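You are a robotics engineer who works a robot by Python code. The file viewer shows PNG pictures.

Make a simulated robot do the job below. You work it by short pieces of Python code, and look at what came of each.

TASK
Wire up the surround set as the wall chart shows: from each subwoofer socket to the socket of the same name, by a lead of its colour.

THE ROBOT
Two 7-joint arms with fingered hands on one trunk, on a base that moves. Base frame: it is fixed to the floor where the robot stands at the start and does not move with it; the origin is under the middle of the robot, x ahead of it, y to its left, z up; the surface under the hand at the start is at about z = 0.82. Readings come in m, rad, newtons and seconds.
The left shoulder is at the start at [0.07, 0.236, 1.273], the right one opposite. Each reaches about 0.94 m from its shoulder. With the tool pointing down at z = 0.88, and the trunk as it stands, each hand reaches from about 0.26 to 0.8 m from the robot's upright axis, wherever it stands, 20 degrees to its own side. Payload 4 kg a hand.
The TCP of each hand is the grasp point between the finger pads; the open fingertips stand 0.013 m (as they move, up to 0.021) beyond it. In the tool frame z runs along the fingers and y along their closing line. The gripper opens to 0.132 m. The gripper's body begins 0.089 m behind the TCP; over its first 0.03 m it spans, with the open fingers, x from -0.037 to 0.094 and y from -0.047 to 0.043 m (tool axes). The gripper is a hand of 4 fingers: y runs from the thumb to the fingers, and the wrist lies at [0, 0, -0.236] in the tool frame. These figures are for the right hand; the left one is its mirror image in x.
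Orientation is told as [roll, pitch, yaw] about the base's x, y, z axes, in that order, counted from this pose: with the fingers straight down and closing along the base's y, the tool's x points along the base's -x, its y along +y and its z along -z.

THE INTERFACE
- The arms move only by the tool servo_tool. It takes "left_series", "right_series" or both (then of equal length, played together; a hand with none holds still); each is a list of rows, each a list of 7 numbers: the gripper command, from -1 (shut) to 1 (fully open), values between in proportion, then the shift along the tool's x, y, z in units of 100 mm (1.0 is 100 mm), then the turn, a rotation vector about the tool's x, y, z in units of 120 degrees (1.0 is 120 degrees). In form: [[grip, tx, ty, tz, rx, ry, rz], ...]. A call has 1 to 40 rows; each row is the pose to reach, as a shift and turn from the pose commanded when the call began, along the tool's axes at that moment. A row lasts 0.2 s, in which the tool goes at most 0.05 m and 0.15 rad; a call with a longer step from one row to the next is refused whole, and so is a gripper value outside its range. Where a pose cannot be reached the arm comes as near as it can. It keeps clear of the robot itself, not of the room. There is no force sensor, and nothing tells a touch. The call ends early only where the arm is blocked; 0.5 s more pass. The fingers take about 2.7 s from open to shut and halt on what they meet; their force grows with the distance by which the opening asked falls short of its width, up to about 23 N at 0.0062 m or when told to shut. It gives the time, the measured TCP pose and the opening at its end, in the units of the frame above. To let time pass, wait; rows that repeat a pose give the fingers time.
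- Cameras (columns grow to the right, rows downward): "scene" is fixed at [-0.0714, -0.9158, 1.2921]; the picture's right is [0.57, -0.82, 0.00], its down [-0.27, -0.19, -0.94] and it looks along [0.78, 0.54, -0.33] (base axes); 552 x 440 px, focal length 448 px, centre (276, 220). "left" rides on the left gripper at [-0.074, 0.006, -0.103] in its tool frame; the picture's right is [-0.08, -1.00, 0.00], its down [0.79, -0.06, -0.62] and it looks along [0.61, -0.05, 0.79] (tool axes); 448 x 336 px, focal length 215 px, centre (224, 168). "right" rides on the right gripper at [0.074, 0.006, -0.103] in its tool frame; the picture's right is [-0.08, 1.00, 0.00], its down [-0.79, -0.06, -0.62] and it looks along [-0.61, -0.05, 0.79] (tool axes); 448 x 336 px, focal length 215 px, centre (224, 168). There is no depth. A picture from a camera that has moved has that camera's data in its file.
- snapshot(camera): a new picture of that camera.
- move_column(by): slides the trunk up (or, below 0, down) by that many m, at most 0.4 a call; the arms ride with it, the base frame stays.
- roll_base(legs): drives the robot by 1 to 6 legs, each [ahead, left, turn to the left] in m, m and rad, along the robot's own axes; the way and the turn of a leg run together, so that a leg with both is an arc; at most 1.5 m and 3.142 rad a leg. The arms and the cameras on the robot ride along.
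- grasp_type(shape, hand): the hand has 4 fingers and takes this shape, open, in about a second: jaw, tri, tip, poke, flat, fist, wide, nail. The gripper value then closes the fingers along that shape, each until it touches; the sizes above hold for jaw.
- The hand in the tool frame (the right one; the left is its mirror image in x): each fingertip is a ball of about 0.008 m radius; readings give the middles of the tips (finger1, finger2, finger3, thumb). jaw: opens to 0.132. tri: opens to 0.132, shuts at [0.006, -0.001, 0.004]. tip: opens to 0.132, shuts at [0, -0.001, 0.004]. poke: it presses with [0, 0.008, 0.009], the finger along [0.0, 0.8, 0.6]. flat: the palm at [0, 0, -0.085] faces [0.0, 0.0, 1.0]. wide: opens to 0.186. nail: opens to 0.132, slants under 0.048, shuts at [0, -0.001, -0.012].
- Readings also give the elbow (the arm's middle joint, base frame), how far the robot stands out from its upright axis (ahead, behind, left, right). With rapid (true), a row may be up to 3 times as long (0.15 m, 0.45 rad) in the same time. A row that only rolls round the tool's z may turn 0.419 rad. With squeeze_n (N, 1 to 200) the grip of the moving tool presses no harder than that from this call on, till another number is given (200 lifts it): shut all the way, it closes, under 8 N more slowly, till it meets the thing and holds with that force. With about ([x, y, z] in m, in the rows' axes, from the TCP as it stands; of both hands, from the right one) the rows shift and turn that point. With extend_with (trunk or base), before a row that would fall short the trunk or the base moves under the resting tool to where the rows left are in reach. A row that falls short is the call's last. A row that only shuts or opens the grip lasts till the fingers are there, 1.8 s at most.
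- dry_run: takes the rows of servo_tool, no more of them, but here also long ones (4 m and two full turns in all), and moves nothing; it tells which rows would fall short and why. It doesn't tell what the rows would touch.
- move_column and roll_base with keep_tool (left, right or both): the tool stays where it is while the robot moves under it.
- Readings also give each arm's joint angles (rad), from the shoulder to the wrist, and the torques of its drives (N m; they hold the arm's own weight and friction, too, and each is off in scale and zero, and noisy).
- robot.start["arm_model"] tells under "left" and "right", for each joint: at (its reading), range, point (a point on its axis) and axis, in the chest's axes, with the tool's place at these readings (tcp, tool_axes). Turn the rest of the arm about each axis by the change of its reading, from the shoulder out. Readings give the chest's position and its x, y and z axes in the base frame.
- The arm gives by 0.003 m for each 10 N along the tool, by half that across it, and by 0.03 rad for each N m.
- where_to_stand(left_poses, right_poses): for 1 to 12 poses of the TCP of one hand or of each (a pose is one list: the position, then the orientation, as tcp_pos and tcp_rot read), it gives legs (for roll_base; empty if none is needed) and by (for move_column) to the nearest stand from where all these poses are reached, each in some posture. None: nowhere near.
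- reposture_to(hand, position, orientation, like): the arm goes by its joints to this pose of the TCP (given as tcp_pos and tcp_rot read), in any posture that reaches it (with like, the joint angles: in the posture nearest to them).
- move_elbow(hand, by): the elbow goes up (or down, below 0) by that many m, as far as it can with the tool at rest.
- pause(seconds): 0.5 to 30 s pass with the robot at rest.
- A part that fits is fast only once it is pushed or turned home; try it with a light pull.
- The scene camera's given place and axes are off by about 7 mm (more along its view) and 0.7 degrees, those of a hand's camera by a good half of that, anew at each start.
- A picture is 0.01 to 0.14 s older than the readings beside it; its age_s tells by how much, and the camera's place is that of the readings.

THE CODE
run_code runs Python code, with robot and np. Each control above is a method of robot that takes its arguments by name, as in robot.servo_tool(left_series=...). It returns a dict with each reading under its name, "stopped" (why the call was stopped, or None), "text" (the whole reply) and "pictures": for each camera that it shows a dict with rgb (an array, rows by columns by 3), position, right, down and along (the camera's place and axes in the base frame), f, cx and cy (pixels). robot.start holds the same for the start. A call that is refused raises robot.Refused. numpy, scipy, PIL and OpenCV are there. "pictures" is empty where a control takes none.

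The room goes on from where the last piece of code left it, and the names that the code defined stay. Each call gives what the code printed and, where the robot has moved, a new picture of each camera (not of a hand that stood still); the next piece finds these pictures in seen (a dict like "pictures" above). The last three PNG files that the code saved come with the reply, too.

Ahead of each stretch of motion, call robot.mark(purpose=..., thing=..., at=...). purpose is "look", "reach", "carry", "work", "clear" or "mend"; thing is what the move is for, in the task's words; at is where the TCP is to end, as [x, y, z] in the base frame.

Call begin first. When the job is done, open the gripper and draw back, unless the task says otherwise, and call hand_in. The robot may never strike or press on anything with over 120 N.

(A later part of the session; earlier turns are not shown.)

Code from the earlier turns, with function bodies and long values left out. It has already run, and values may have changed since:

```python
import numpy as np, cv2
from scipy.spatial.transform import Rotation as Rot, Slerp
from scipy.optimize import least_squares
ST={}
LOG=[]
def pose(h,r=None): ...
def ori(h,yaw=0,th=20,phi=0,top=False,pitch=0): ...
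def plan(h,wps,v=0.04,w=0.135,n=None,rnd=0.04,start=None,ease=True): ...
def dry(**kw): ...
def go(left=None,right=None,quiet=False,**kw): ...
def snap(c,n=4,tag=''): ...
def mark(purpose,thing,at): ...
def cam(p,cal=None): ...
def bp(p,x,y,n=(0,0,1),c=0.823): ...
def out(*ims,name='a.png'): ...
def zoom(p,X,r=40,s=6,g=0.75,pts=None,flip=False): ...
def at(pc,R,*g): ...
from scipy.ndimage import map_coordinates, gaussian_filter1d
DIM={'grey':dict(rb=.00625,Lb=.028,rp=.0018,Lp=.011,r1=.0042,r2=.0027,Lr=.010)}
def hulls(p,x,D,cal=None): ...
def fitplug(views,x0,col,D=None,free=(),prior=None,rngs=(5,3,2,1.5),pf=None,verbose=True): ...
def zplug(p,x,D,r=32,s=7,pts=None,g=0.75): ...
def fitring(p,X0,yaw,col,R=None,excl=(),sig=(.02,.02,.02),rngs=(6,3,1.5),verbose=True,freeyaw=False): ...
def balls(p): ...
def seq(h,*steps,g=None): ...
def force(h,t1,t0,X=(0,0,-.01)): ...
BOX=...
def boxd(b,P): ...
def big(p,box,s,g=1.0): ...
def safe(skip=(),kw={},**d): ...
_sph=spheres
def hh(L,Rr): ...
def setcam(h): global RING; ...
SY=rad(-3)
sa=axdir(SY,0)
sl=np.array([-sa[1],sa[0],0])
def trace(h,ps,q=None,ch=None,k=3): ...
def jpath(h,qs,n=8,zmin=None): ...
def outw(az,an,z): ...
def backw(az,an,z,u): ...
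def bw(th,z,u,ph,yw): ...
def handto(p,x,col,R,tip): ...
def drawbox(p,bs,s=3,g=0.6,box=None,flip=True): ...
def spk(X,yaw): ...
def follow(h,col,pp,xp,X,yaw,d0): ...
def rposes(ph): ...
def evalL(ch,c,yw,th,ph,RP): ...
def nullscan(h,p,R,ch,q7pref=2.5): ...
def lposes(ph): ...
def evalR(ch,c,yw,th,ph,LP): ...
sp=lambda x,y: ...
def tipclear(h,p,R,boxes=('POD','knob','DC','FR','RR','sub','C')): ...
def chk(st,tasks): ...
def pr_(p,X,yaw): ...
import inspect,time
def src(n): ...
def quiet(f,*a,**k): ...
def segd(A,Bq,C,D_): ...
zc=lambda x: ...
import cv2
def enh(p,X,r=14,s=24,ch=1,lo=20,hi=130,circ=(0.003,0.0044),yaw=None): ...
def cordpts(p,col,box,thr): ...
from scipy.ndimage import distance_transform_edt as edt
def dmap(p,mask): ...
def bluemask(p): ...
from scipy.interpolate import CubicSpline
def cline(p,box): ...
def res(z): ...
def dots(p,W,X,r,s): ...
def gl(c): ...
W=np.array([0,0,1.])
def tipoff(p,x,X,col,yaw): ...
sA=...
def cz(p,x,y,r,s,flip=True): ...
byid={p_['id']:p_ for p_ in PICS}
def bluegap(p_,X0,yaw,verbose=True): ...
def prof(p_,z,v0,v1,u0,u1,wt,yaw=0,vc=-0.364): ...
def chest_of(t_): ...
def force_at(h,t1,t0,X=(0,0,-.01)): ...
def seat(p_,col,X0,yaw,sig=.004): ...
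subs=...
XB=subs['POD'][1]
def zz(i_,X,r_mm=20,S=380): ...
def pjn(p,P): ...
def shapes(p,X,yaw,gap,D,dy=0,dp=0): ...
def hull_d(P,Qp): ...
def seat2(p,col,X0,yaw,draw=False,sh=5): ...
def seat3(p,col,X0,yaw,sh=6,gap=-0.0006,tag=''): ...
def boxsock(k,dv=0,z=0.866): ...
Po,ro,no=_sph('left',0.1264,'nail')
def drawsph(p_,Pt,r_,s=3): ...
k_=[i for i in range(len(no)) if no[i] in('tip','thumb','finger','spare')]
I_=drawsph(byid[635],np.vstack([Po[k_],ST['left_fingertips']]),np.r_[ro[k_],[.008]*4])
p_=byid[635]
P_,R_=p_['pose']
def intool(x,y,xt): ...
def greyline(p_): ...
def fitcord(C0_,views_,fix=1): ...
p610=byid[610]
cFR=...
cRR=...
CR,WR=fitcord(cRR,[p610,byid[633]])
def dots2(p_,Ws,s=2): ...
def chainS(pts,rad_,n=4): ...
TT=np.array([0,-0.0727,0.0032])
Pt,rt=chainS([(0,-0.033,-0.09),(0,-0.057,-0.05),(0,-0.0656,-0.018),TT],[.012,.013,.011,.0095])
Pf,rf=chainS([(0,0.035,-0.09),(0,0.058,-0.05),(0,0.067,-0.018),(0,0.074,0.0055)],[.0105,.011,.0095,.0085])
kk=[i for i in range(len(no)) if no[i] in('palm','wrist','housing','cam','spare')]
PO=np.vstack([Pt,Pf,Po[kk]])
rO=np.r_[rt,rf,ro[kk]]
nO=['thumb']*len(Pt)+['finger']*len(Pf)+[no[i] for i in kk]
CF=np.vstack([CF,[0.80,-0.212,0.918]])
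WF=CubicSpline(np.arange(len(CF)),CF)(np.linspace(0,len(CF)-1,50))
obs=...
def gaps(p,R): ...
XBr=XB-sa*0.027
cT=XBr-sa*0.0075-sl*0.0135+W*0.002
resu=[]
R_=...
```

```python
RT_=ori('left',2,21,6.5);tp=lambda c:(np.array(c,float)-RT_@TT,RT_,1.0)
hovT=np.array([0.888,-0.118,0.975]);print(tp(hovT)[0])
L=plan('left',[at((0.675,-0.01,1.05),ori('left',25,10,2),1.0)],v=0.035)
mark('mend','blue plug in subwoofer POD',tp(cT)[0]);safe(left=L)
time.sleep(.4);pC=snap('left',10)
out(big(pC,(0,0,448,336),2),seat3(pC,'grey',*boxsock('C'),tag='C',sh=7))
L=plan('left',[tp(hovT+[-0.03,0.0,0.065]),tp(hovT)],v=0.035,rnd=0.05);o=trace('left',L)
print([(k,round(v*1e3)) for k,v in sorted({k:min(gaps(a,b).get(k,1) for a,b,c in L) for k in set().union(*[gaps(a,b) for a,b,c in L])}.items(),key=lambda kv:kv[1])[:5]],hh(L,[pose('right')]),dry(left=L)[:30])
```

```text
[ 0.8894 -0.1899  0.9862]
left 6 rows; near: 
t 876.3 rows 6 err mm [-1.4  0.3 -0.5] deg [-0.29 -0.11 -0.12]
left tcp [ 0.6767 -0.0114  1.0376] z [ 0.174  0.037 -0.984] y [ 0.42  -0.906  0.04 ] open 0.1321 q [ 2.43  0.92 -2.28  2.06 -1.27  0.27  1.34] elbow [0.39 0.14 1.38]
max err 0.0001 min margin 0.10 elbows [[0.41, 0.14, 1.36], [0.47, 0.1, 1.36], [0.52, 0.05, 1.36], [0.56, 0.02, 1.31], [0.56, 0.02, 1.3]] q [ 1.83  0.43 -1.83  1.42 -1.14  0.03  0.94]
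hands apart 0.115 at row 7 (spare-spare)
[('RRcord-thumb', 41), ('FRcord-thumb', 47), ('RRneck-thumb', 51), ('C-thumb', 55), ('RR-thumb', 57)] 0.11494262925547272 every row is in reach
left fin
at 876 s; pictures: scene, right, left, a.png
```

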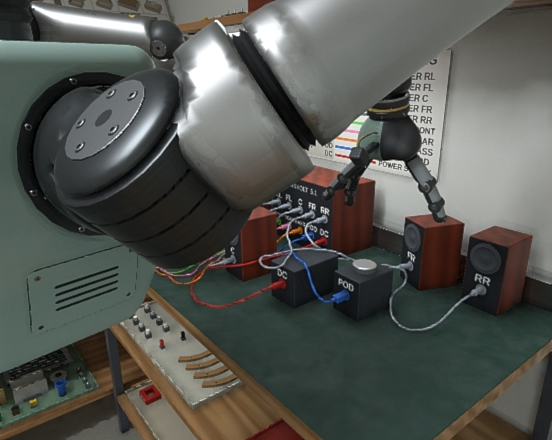

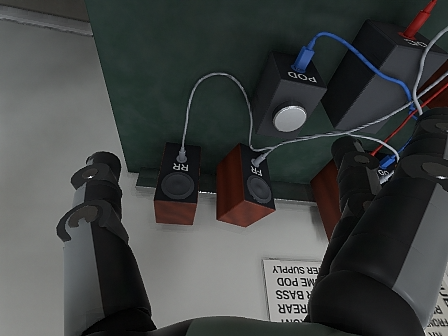

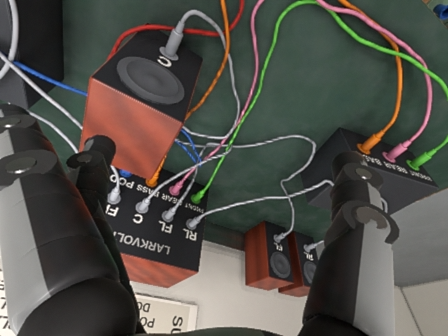

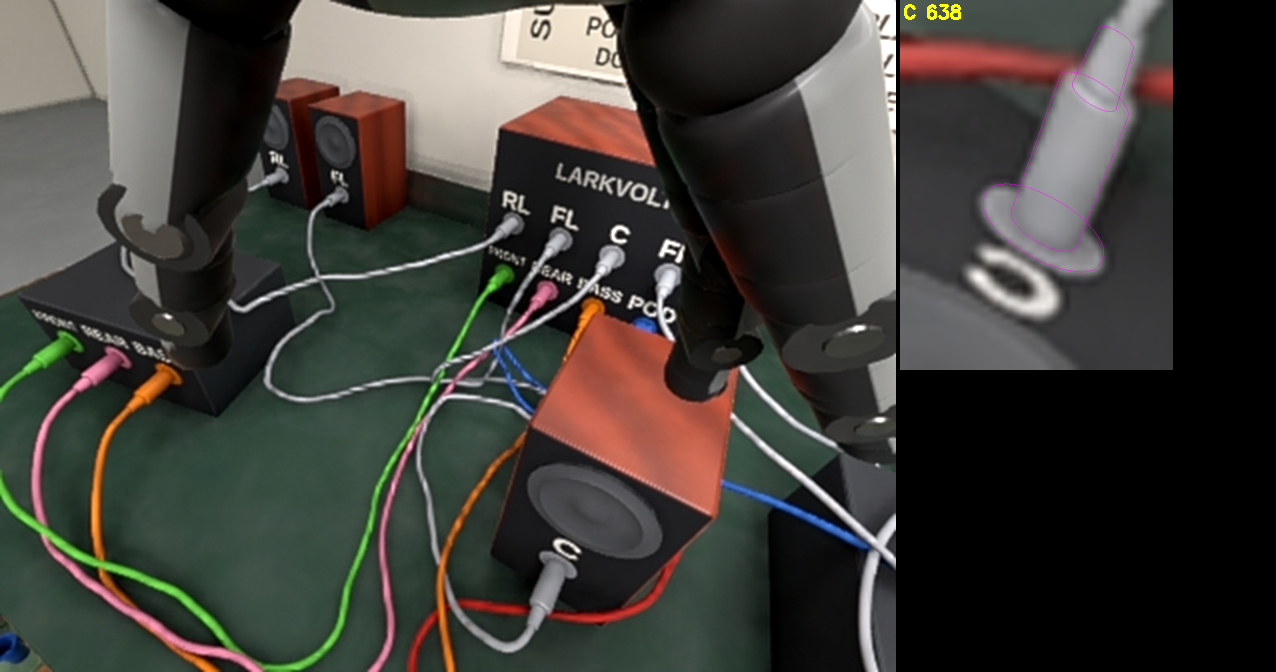

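```python
print(ST['left_fingertips']);TT=np.array(ST['left_fingertips'][3]);dT=TT-np.array([0,-0.0727,0.0032])
Pt,rt=chainS([(0,-0.033,-0.09),np.array((0,-0.057,-0.05))+dT*0.45,np.array((0,-0.0656,-0.018))+dT*0.78,TT],[.012,.013,.011,.0095]);PO[:len(Pt)]=Pt
RT_=ori('left',2,21,7.5)
L=plan('left',[tp(hovT+[-0.03,0.0,0.065]),tp(hovT)],v=0.035,rnd=0.05)
def mingaps(ps,n=5):
    o={}
    for a,b,*c in ps:
        for k,v in gaps(a,b).items(): o[k]=min(o.get(k,1),v)
    print(', '.join('%s %.0f'%(k,v*1e3) for k,v in sorted(o.items(),key=lambda kv:kv[1])[:n]));return min(o.values())
if mingaps(L)>0.02 and hh(L,[pose('right')])>0.05:
    go(left=L);time.sleep(.4);p1=snap('left',10);sA=snap('scene',6)
    out(big(p1,(0,0,448,336),2.2),big(sA,(250,150,400,300),4.5)[::-1,::-1].copy())
```

```text
[[-0.0229, 0.1012, -0.0108], [0.0002, 0.0741, 0.0055], [0.0227, 0.1016, -0.0107], [-0.0002, -0.0765, 0.0039]]
RRcord-thumb 41, FRcord-thumb 47, RRneck-thumb 51, C-thumb 55, RR-thumb 57
hands apart 0.111 at row 7 (spare-spare)
t 879.6 rows 11 err mm [ 2.3  0.3 -0.9] deg [0.22 0.03 0.09]
left tcp [ 0.8917 -0.193   0.9878] z [ 0.362 -0.105 -0.926] y [ 0.036 -0.991  0.127] open 0.1321 q [ 2.04  0.36 -2.17  1.49 -0.87  0.21  1.11] elbow [ 0.54 -0.    1.36]
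at 880 s; pictures: scene, left, a.png
```

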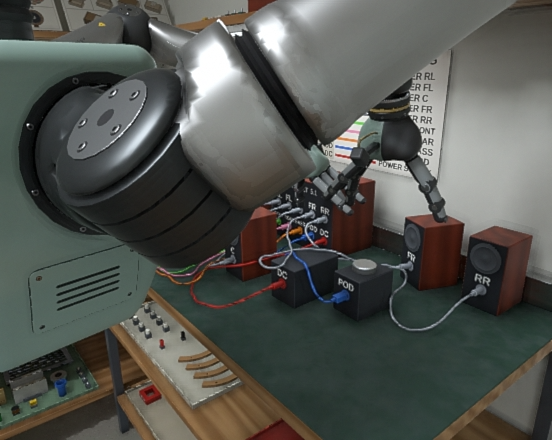

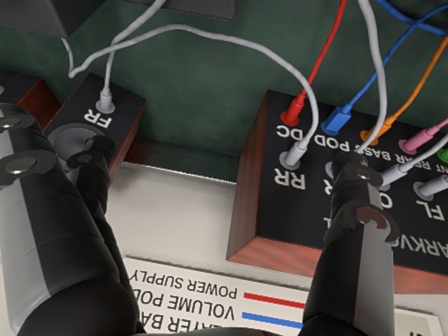

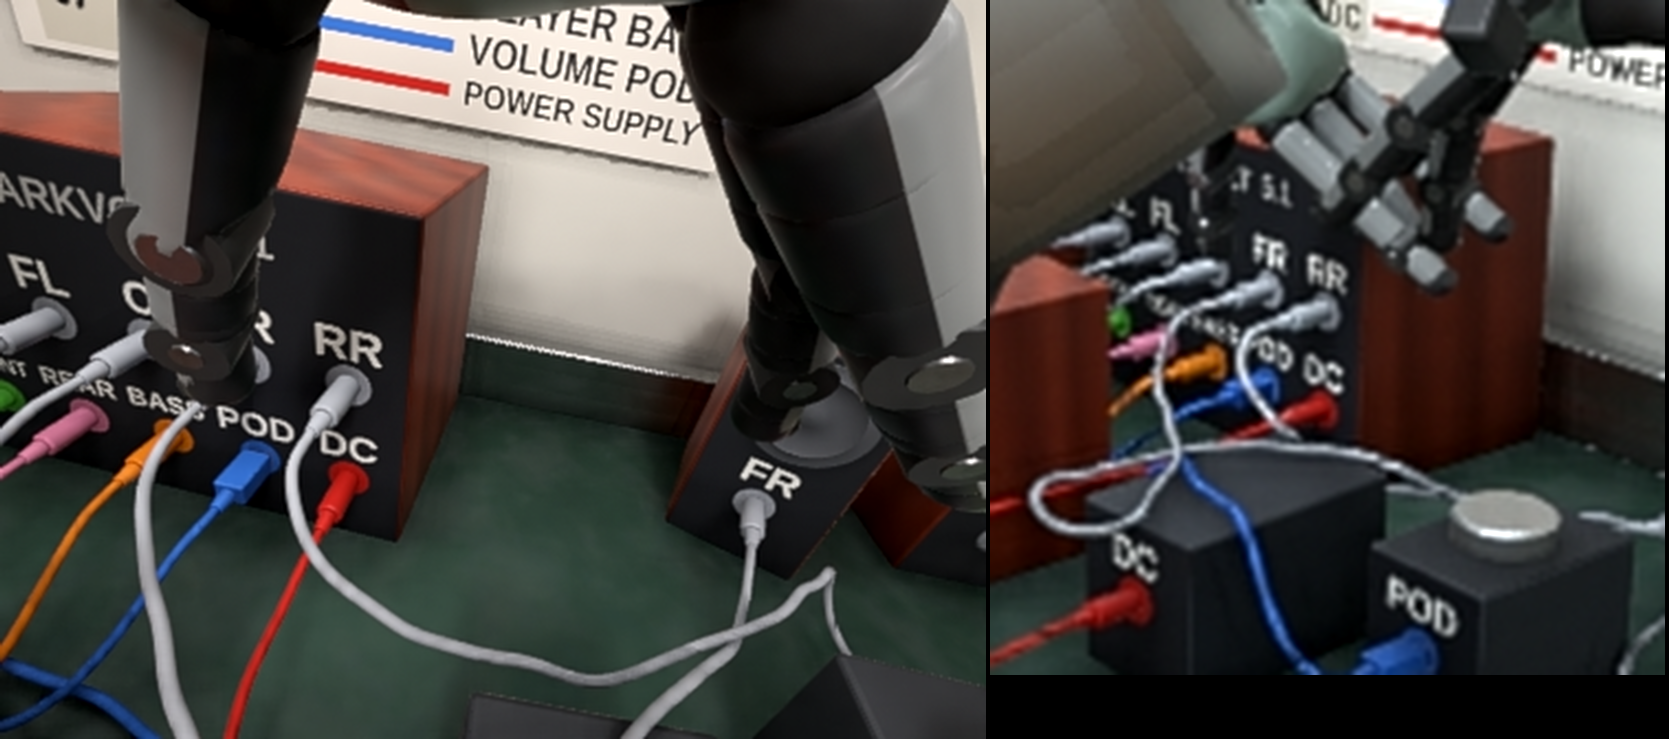

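```python
setcam('left')
def ringsub(p_,names=('DC','RR','POD','BASS')):
    o={}
    for n_ in names:
        c_,X0_=subs[n_];X=X0_.copy()
        for rg in ((6,4),(3,2),(1.5,1.5)):
            ex=hulls(p_,np.r_[X,SY,0,0][:6 if c_=='blue' else 5],DIM[c_])+balls(p_);X,e=fitring(p_,X,SY,c_,excl=ex,sig=(.004,.004,.0006),rngs=rg,verbose=False)
        o[n_]=X;print(n_,((X-X0_)*1e3).round(1),len(e),end=' | ')
    print();return o
o1=ringsub(p1)
xb,_=fitplug([p1],np.r_[XB-sa*0.002,SY,0,0],'blue',prior=[.004,.004,.0005,.03,.02,.02],rngs=(4,2,1.5))
out(zplug(p1,xb,DIM['blue'],28,10),drawsph(p1,[TT],[0.0095],6)[6*135:6*215,6*315:6*395])
for c_ in ([hovT,(0.907,-0.104,0.925)],[(0.907,-0.104,0.925),cT-sa*0.012-sl*0.003+W*0.002],[cT-sa*0.012-sl*0.003+W*0.002,cT+sa*0.009]):
    mingaps([tp(np.array(c_[0])*(1-s)+np.array(c_[1])*s) for s in np.linspace(0,1,10)])
```

```text
DC [ 2.7 -0.2  1.3] 42 | RR [ 2.6 -0.3  1.1] 47 | POD [4.3 0.2 0.4] 7 | BASS [3.5 0.  1. ] 42 | 
plug front [ 0.9677 -0.076   0.8663] yaw,pitch [-2.8 -0.2  0. ] sd mm [0.58 0.39 0.49] [0.9 1.  1.1] n [60] mad [0.12] {}
RRcord-thumb 9, FRcord-thumb 11, RRneck-thumb 17, RR-thumb 25, FRneck-thumb 25
FRcord-thumb 3, RRcord-spare 5, RRcord-thumb 8, FRspk-spare 13, RRneck-thumb 17
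RRcord-thumb 3, FRcord-thumb 3, RRcord-spare 5, RRneck-thumb 6, sub-housing 11
at 880 s; pictures: a.png
```

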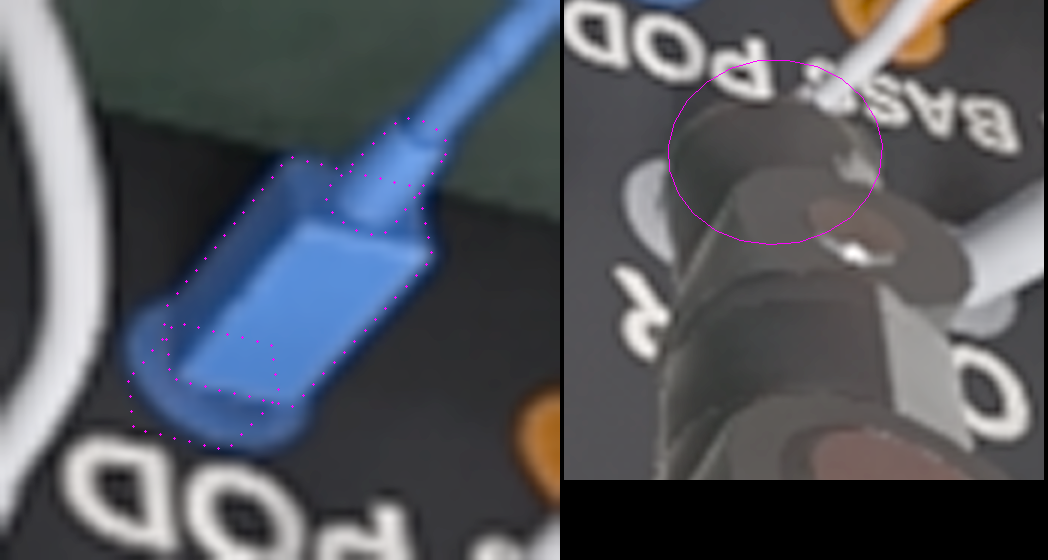

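```python
cT=xb[:3]-sa*0.032-sl*0.0128+W*0.002;print(cT)
L=plan('left',[tp((0.909,-0.104,0.925)),tp(cT-sa*0.011-sl*0.003+W*0.002)],v=0.018,rnd=0.02);mingaps(L);print(dry(left=L)[:25])
go(left=L);time.sleep(.4);p2=snap('left',10);sA=snap('scene',6);T0=LOG[-1]
def tipw(): P_,R_=pose('left');return P_+R_@np.array(ST['left_fingertips'][3])
print('thumb',tipw(),(tipw()-cT)*1e3,ST['left_fingertips'][3]);o2=ringsub(p2,('DC','RR'))
out(big(p2,(0,0,448,336),2.2),big(sA,(270,180,380,280),7)[::-1,::-1].copy())
```

```text
[ 0.935  -0.0871  0.8683]
FRcord-thumb 5, RRcord-thumb 7, RRneck-thumb 15, FRspk-spare 17, FRneck-thumb 21
every row is in reach
lef
t 881.5 rows 8 err mm [ 1.3 -0.5  2.6] deg [0.32 0.04 0.02]
left tcp [ 0.9266 -0.1654  0.8866] z [ 0.362 -0.104 -0.926] y [ 0.035 -0.992  0.125] open 0.1321 q [ 1.8   0.34 -2.19  1.27 -0.77  0.14  0.96] elbow [ 0.57 -0.01  1.29]
thumb [ 0.9252 -0.09    0.8734] [-9.8293 -2.8355  5.0763] [-0.0002, -0.0765, 0.0039]
DC [ 0.   1.  -0.9] 46 | RR [-1.2  0.6 -1.2] 52 |
at 882 s; pictures: scene, left, a.png
```

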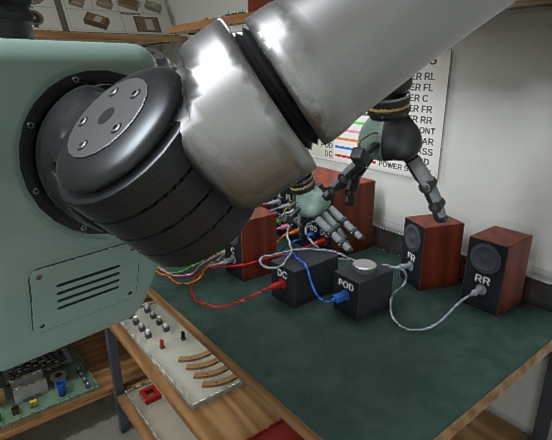

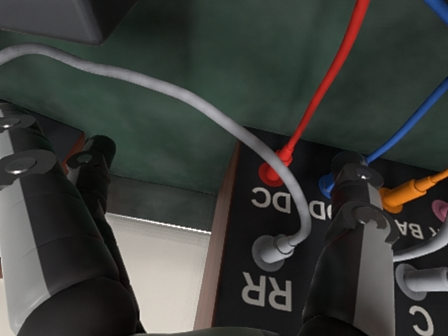

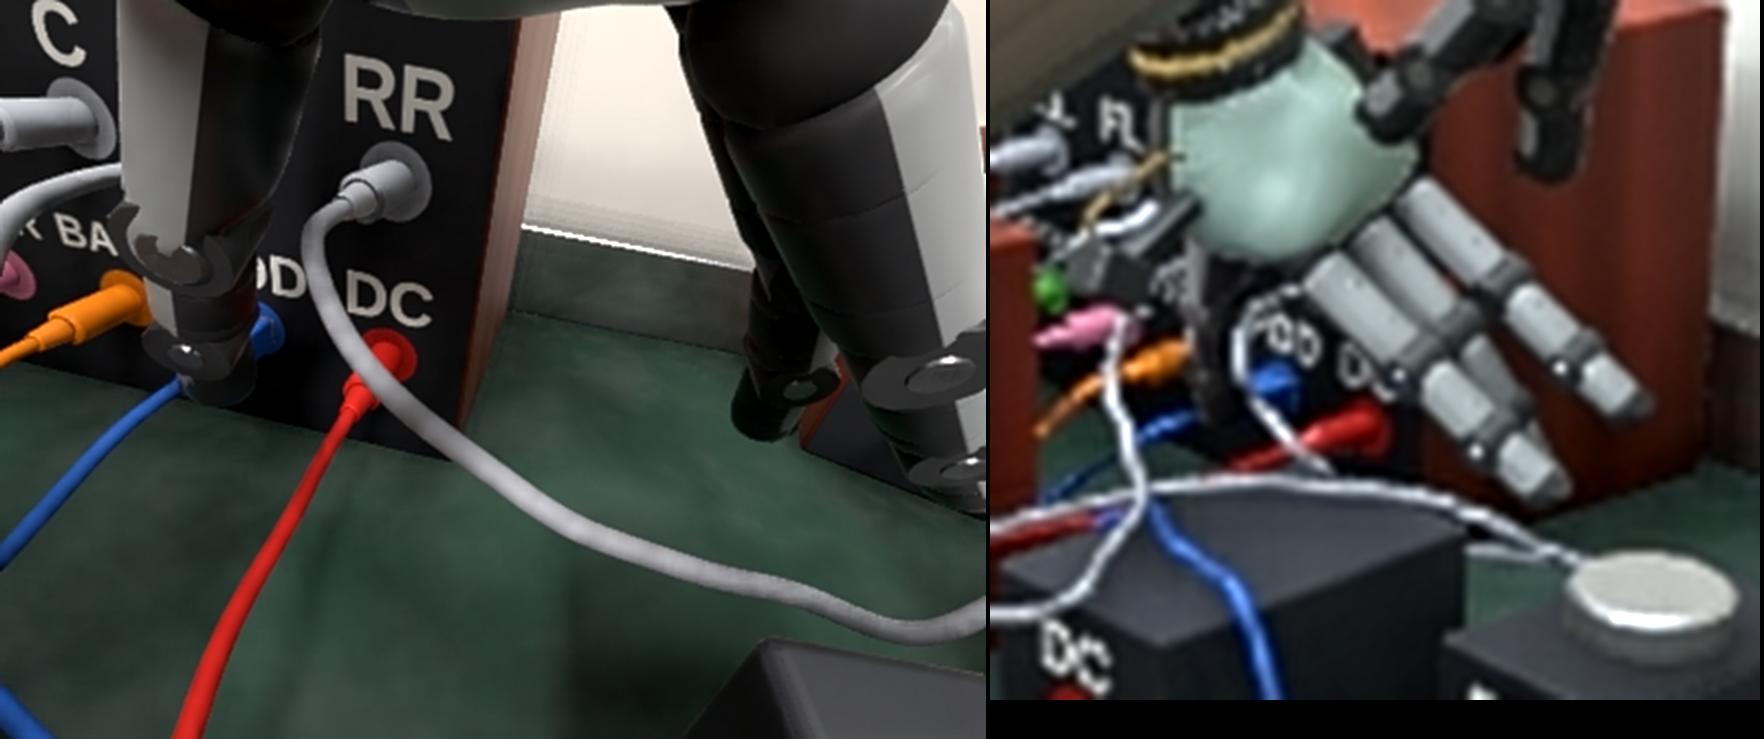

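```python
def bluejoint(p_):
    o=quiet(ringsub,p_,('DC','RR'));Xb=(o['DC']+o['RR']-W*0.06)/2+sl*0.05;Xb[2]=o['DC'][2];return Xb
Xb2=bluejoint(p2);cT=Xb2-sa*(0.0022+0.025+0.0075)-sl*0.013+W*0.001;d_=cT-sa*0.003-tipw();print(Xb2,d_*1e3)
go(left=seq('left',d_*np.array([0.2,0.3,0.75]),d_));time.sleep(.4);p3=snap('left',10)
Xb3=bluejoint(p3);Qs=Rot.from_euler('z',SY).as_matrix();print('thumb-ring',(tipw()-Xb3)@Qs*1e3,ST['left_fingertips'][3]);force('left',LOG[-1],T0,tuple(TT))
def bview(p_,Xb): return zplug(p_,np.r_[Xb-sa*0.0003,SY,0,0],DIM['blue'],34,10,g=.6)
out(bview(p2,Xb2),bview(p3,Xb3),big(snap('scene',8),(290,215,335,255),12)[::-1,::-1].copy())
```

```text
[ 0.9655 -0.0755  0.8653] [ 1.9963  3.5055 -7.0613]
t 882.4 rows 2 err mm [-2.3  0.5 -0.7] deg [-0.11 -0.01  0.07]
left tcp [ 0.9264 -0.1614  0.8788] z [ 0.362 -0.105 -0.926] y [ 0.036 -0.991  0.127] open 0.1321 q [ 1.78  0.34 -2.19  1.25 -0.76  0.14  0.95] elbow [ 0.57 -0.01  1.28]
thumb-ring [-40.3206 -10.1216  -2.0558] [-0.0002, -0.0765, 0.0039]
force on hand [ 0.1 -0.3 -0.5] resid [ 0.2 -0.4 -0.3  0.2 -0.2  0.2 -0.9]
at 882 s; pictures: scene, left, a.png
```

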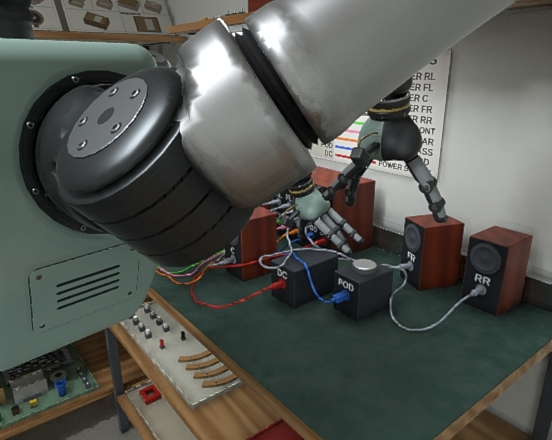

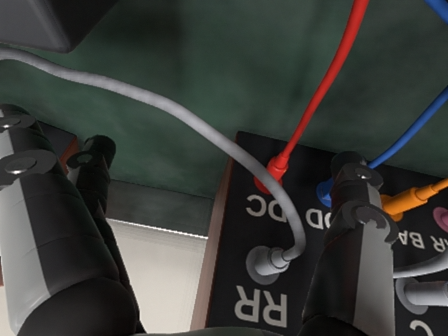

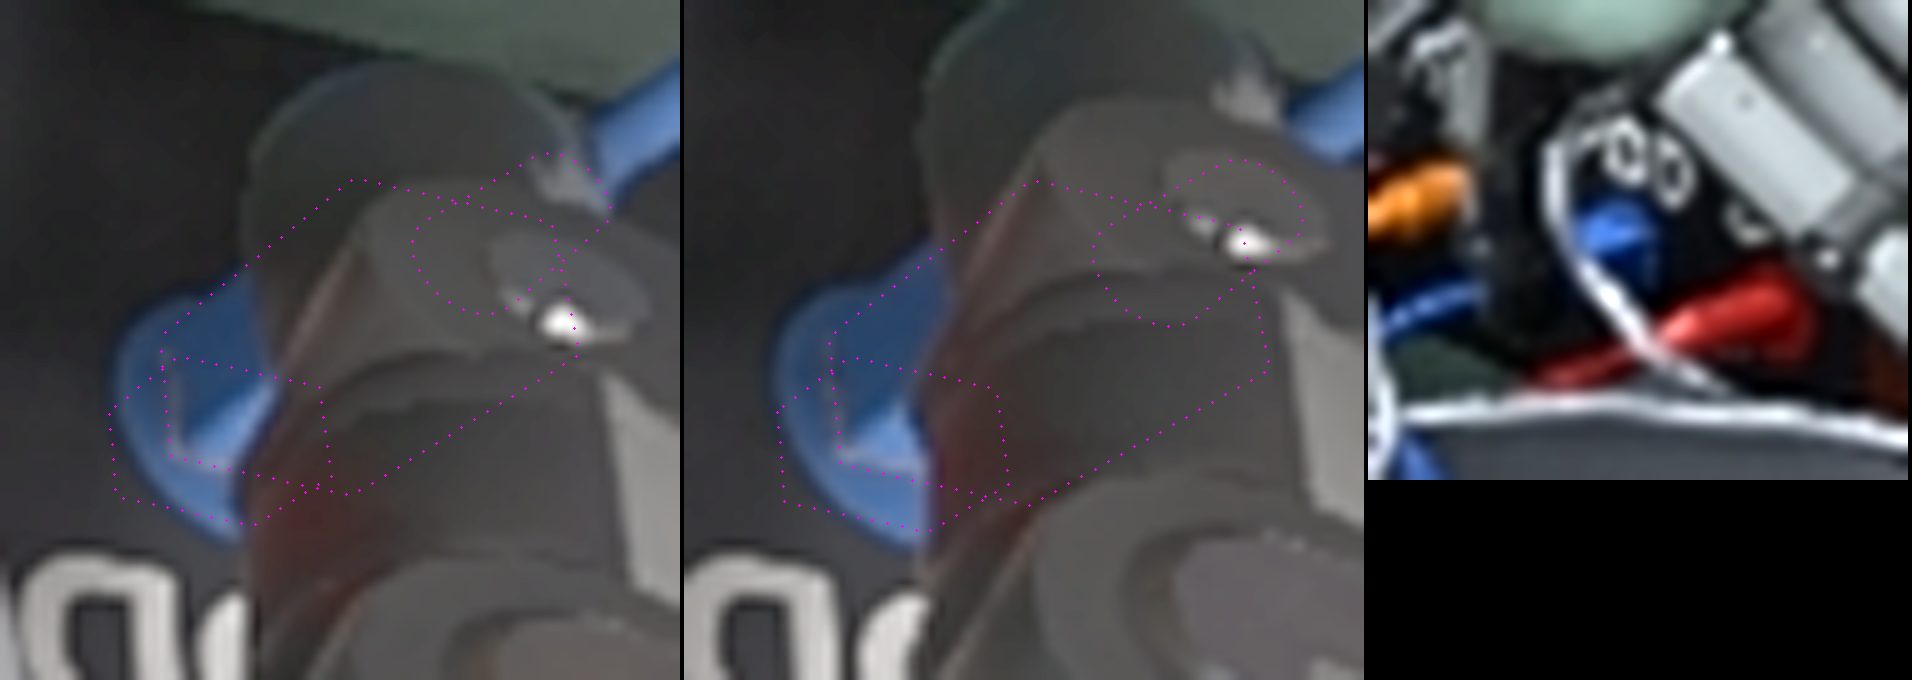

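```python
d_=sa*0.008-sl*0.0014+W*0.001
go(left=seq('left',sa*0.003-sl*0.0012+W*0.001,d_));time.sleep(.4);p4=snap('left',10)
Xb4=bluejoint(p4);print('thumb-ring',(tipw()-Xb4)@Qs*1e3,ST['left_fingertips'][3]);force('left',LOG[-1],T0,tuple(TT))
def jview(p_,Xb): return zoom(p_,Xb-sl*0.004,16,20,g=0.6)
out(jview(p3,Xb3),jview(p4,Xb4),bview(p4,Xb4))
```

```text
t 883.3 rows 2 err mm [0.1 0.1 0.6] deg [-0.03  0.29  0.4 ]
left tcp [ 0.9344 -0.1631  0.8804] z [ 0.358 -0.103 -0.928] y [ 0.044 -0.991  0.127] open 0.1321 q [ 1.78  0.31 -2.19  1.21 -0.77  0.17  0.95] elbow [ 0.58 -0.01  1.28]
thumb-ring [-32.5975 -13.4044   0.269 ] [-0.0002, -0.0765, 0.0039]
force on hand [-4.  -0.8 -0.4] resid [-0.2 -1.8 -0.2 -1.1 -0.5  0.2 -0.4]
at 883 s; pictures: scene, left, a.png
```

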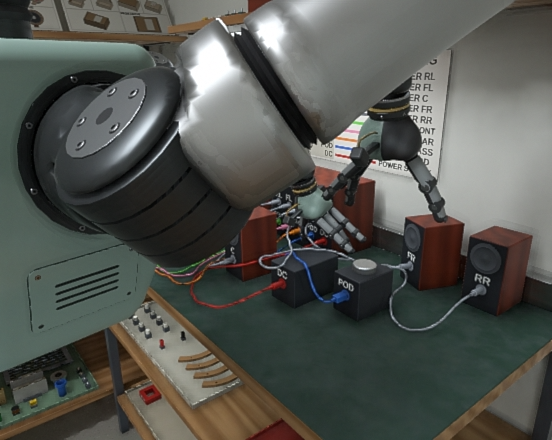

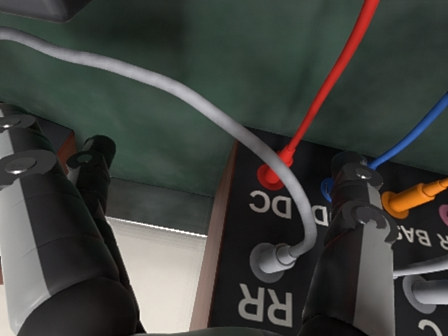

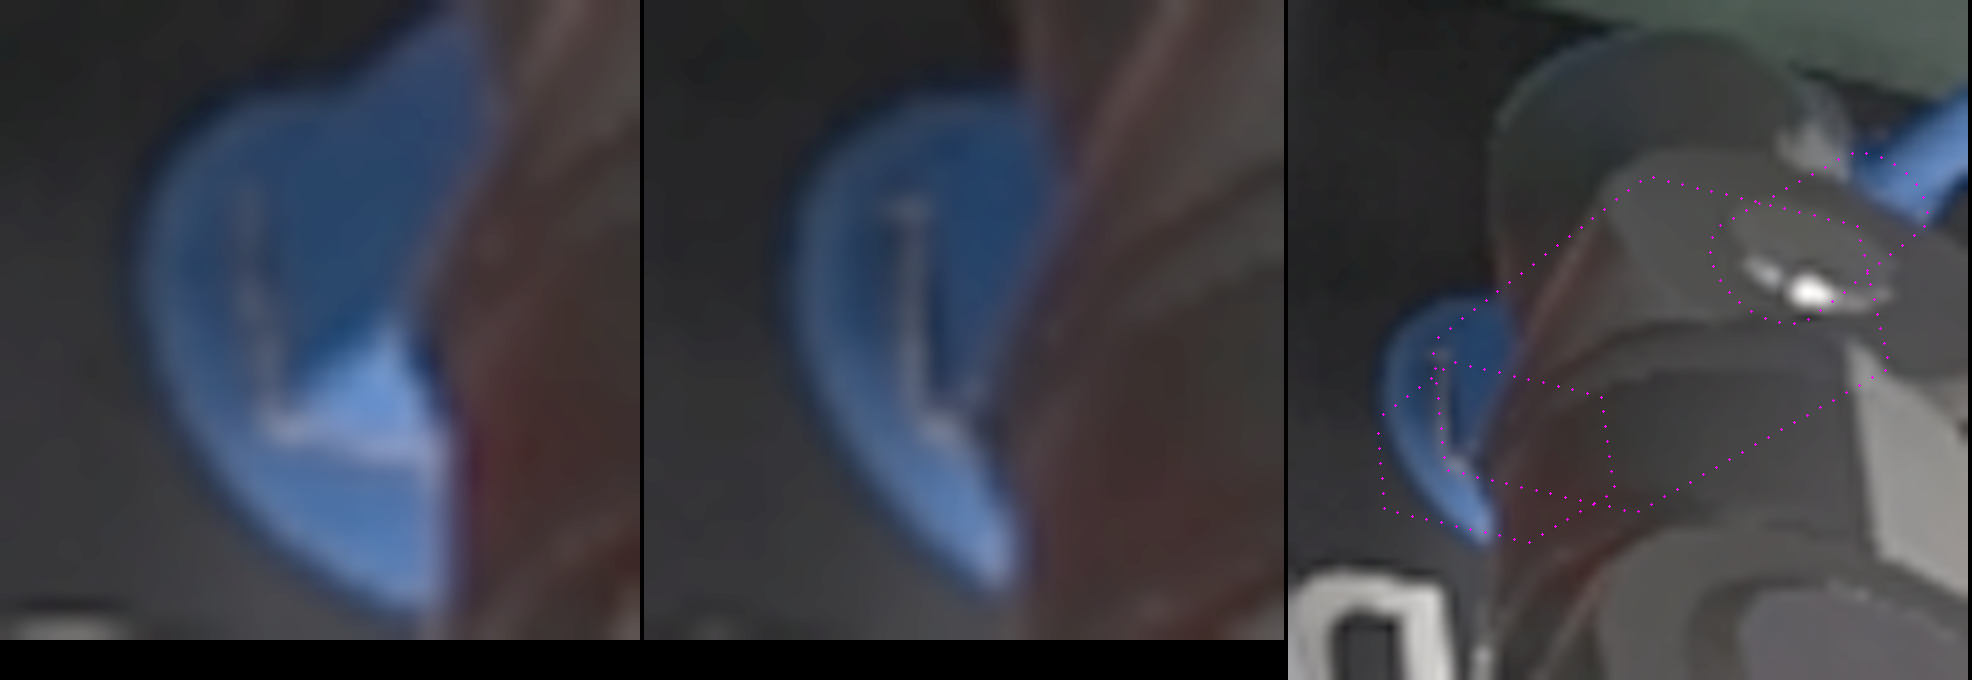

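```python
go(left=seq('left',sa*0.0035+sl*0.0002,sa*0.007+sl*0.0004));time.sleep(.4);p5=snap('left',10)
Xb5=bluejoint(p5);print('thumb-ring',(tipw()-Xb5)@Qs*1e3,ST['left_fingertips'][3],Xb5);force('left',LOG[-1],T0,tuple(TT))
out(jview(p4,Xb4),jview(p5,Xb5),bview(p5,Xb5))
```

```text
t 884.2 rows 2 err mm [-3.2 -0.3 -0.8] deg [-0.    0.52  1.57]
left tcp [ 0.9383 -0.1634  0.8796] z [ 0.352 -0.093 -0.931] y [ 0.072 -0.989  0.126] open 0.1317 q [ 1.77  0.29 -2.18  1.17 -0.79  0.18  0.96] elbow [ 0.58 -0.02  1.27]
thumb-ring [-31.423  -13.7958  -0.7743] [-0.0003, -0.0769, 0.0035] [ 0.9658 -0.0756  0.8673]
force on hand [-13.2  -2.8  -0.2] resid [ 0.3 -1.5 -0.7 -0.5 -0.5  0.7 -1.7]
at 884 s; pictures: scene, left, a.png
```

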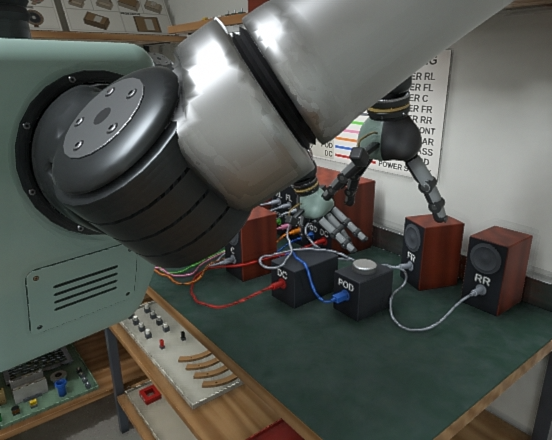

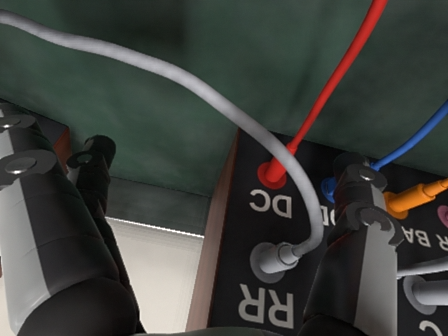

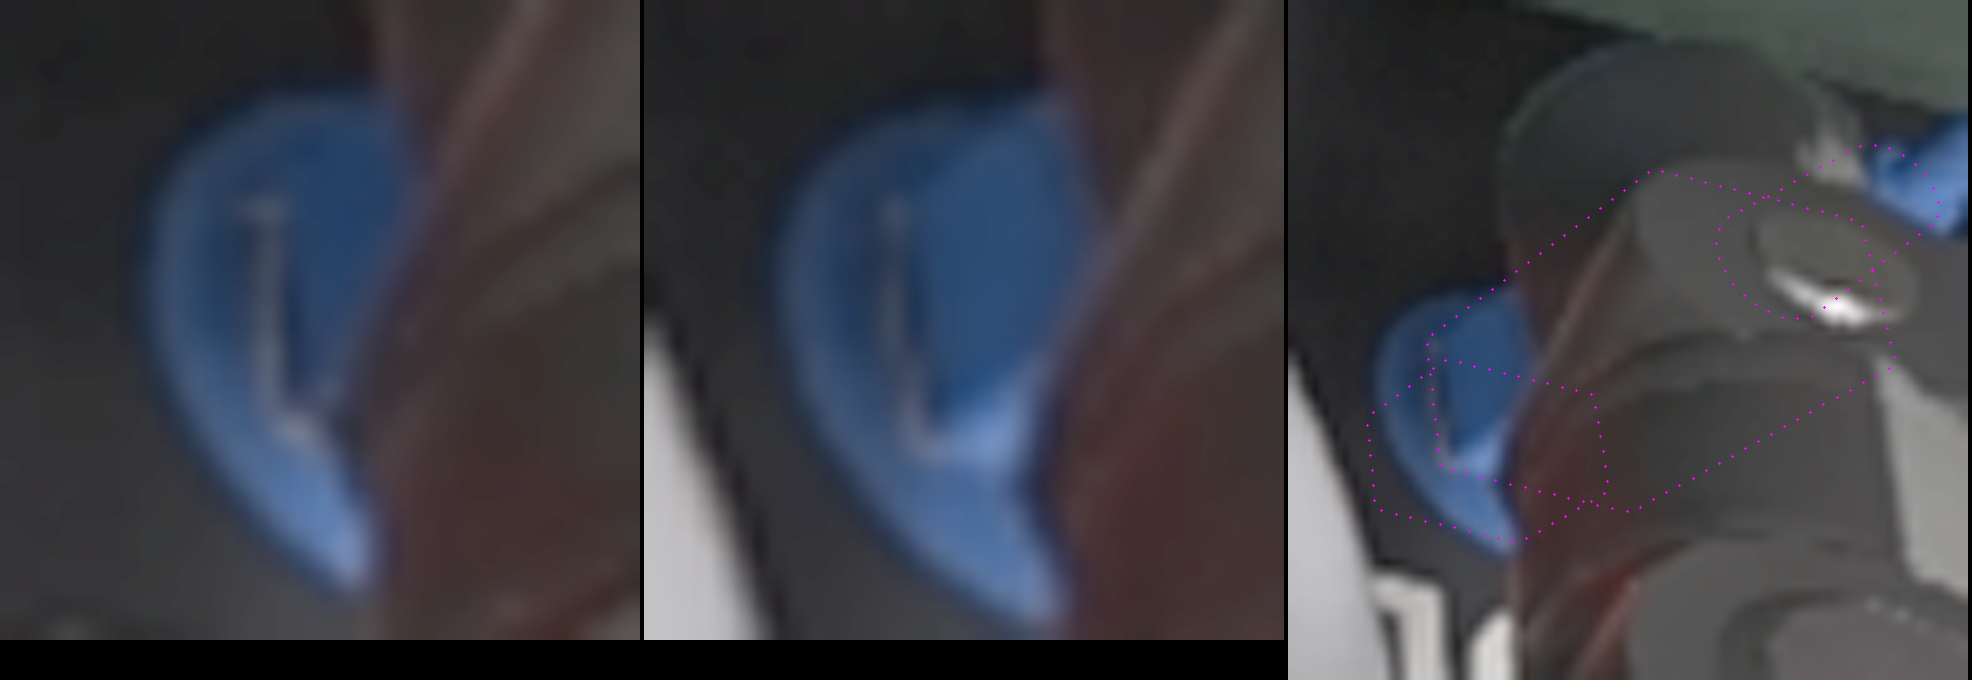

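```python
go(left=seq('left',sa*0.0015-sl*0.001,sa*0.0035-sl*0.0018));time.sleep(.4);p6=snap('left',10)
Xb6=bluejoint(p6);print('thumb-ring',(tipw()-Xb6)@Qs*1e3,ST['left_fingertips'][3],Xb6);force('left',LOG[-1],T0,tuple(TT))
out(jview(p5,Xb5),jview(p6,Xb6),bview(p6,Xb6))
```

```text
t 885.1 rows 2 err mm [-2.5  1.1 -1.3] deg [0.18 0.31 0.48]
left tcp [ 0.9392 -0.1643  0.8783] z [ 0.348 -0.088 -0.933] y [ 0.081 -0.989  0.123] open 0.132 q [ 1.76  0.28 -2.18  1.15 -0.79  0.19  0.96] elbow [ 0.58 -0.03  1.27]
thumb-ring [-31.1362 -13.4817  -2.8355] [-0.0003, -0.0769, 0.0035] [ 0.9657 -0.0767  0.8683]
force on hand [-16.5  -2.6   0.6] resid [ 0.3 -1.7 -0.7 -0.4 -0.7  0.8 -2.2]
at 885 s; pictures: scene, a.png
```

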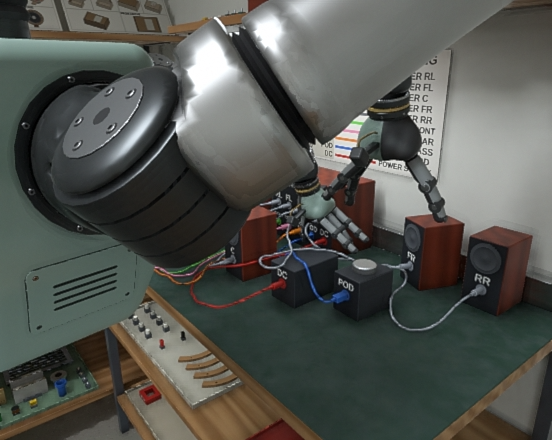

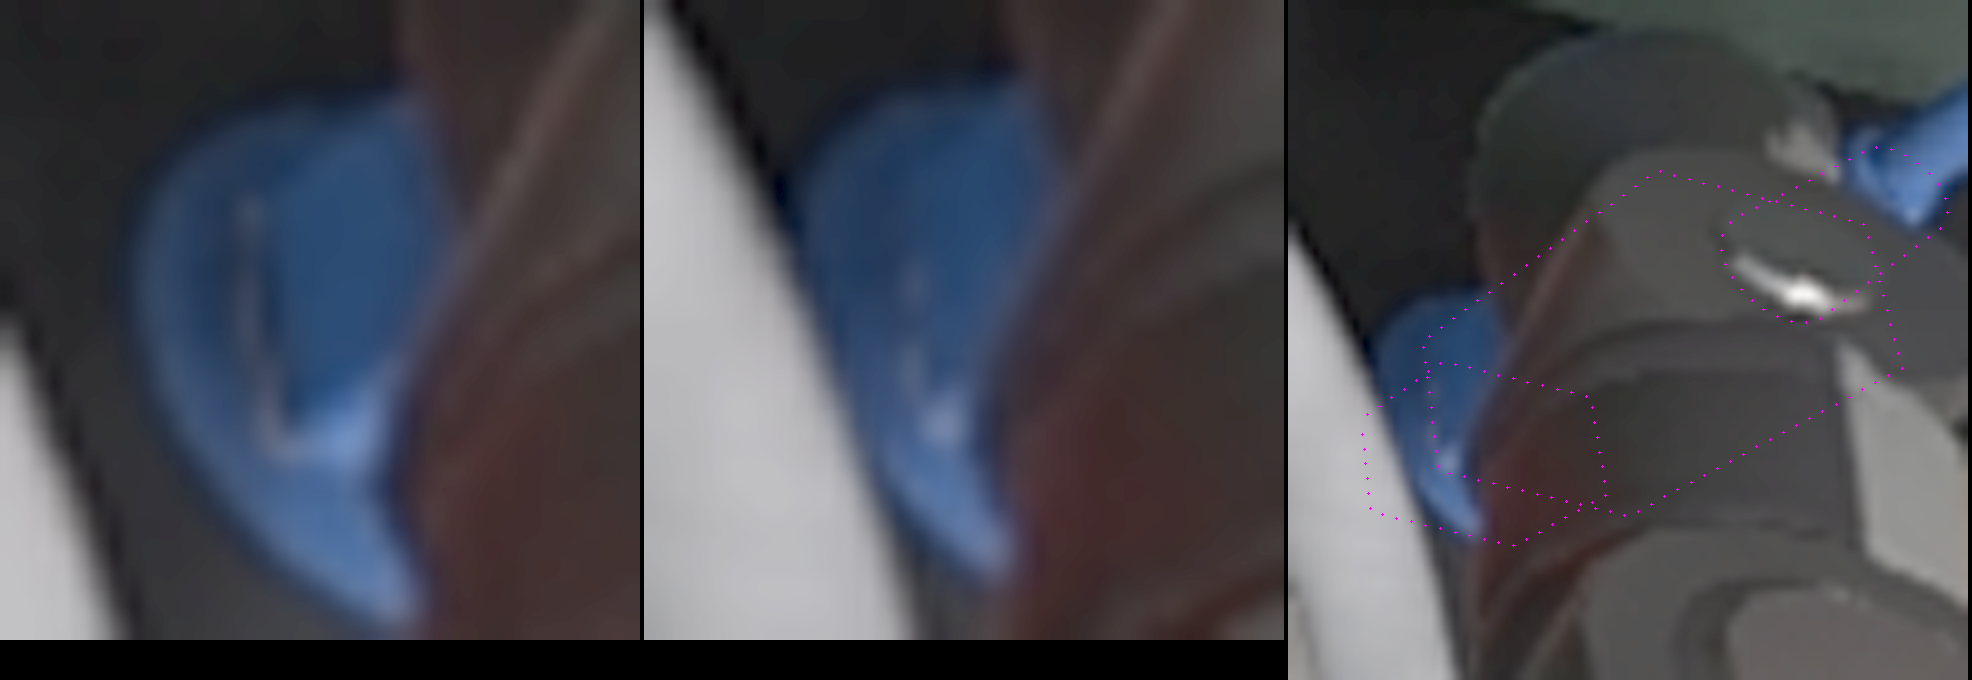

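```python
go(left=seq('left',sa*0.002-sl*0.0008+W*0.0003));time.sleep(.4);p7=snap('left',10)
Xb7=bluejoint(p7);print('thumb-ring',(tipw()-Xb7)@Qs*1e3,Xb7);force('left',LOG[-1],T0,tuple(TT))
out(jview(p6,Xb6),jview(p7,Xb7),bview(p7,Xb7))
```

```text
t 885.8 rows 1 err mm [-1.6 -1.2  0.3] deg [0.05 0.06 0.25]
left tcp [ 0.9395 -0.1664  0.8789] z [ 0.347 -0.085 -0.934] y [ 0.085 -0.989  0.122] open 0.132 q [ 1.76  0.27 -2.18  1.14 -0.8   0.19  0.97] elbow [ 0.58 -0.03  1.27]
thumb-ring [-31.3323 -16.2166  -2.0857] [ 0.966  -0.0761  0.8682]
force on hand [-18.2  -1.4   0.1] resid [ 0.2 -1.8 -0.6 -0.7 -0.8  1.  -2.7]
at 886 s; pictures: scene, a.png
```

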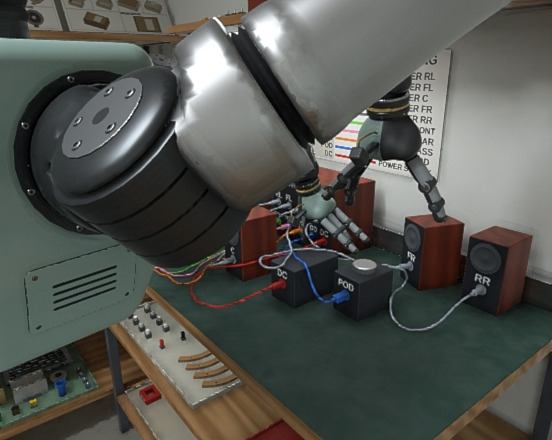

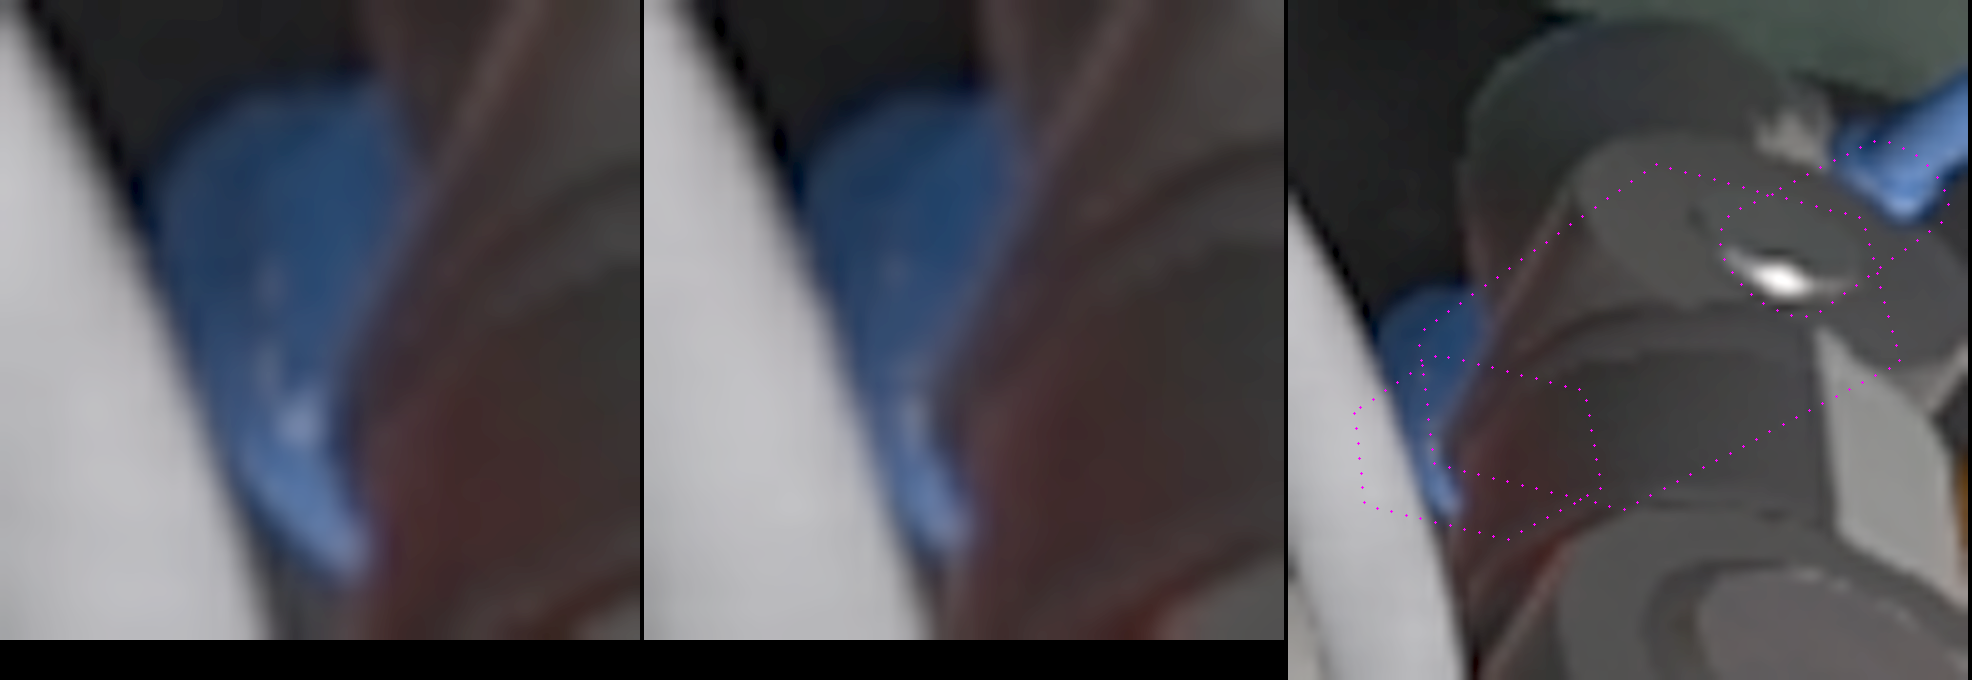

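```python
go(left=seq('left',-sa*0.009-sl*0.0005,-sa*0.017-sl*0.001+W*0.004,-sa*0.023-sl*0.003+W*0.02));time.sleep(.4);p8=snap('left',14)
Xb8=bluejoint(p8);print('thumb-ring',(tipw()-Xb8)@Qs*1e3,Xb8);force('left',LOG[-1],T0,tuple(TT))
out(jview(p2,Xb2),jview(p8,Xb8),bview(p8,Xb8))
```

```text
t 887.0 rows 3 err mm [7.3 0.6 1.5] deg [-0.2  -1.17 -2.7 ]
left tcp [ 0.9237 -0.1676  0.9004] z [ 0.362 -0.105 -0.926] y [ 0.036 -0.991  0.127] open 0.1318 q [ 1.82  0.35 -2.16  1.3  -0.81  0.14  0.96] elbow [ 0.57 -0.    1.29]
thumb-ring [-42.5602 -19.2951  19.8799] [ 0.9655 -0.0763  0.8679]
force on hand [0.2 0.5 0.2] resid [-0.3 -1.1  0.2 -0.6 -0.5  0.2 -0.9]
at 887 s; pictures: scene, left, a.png
```

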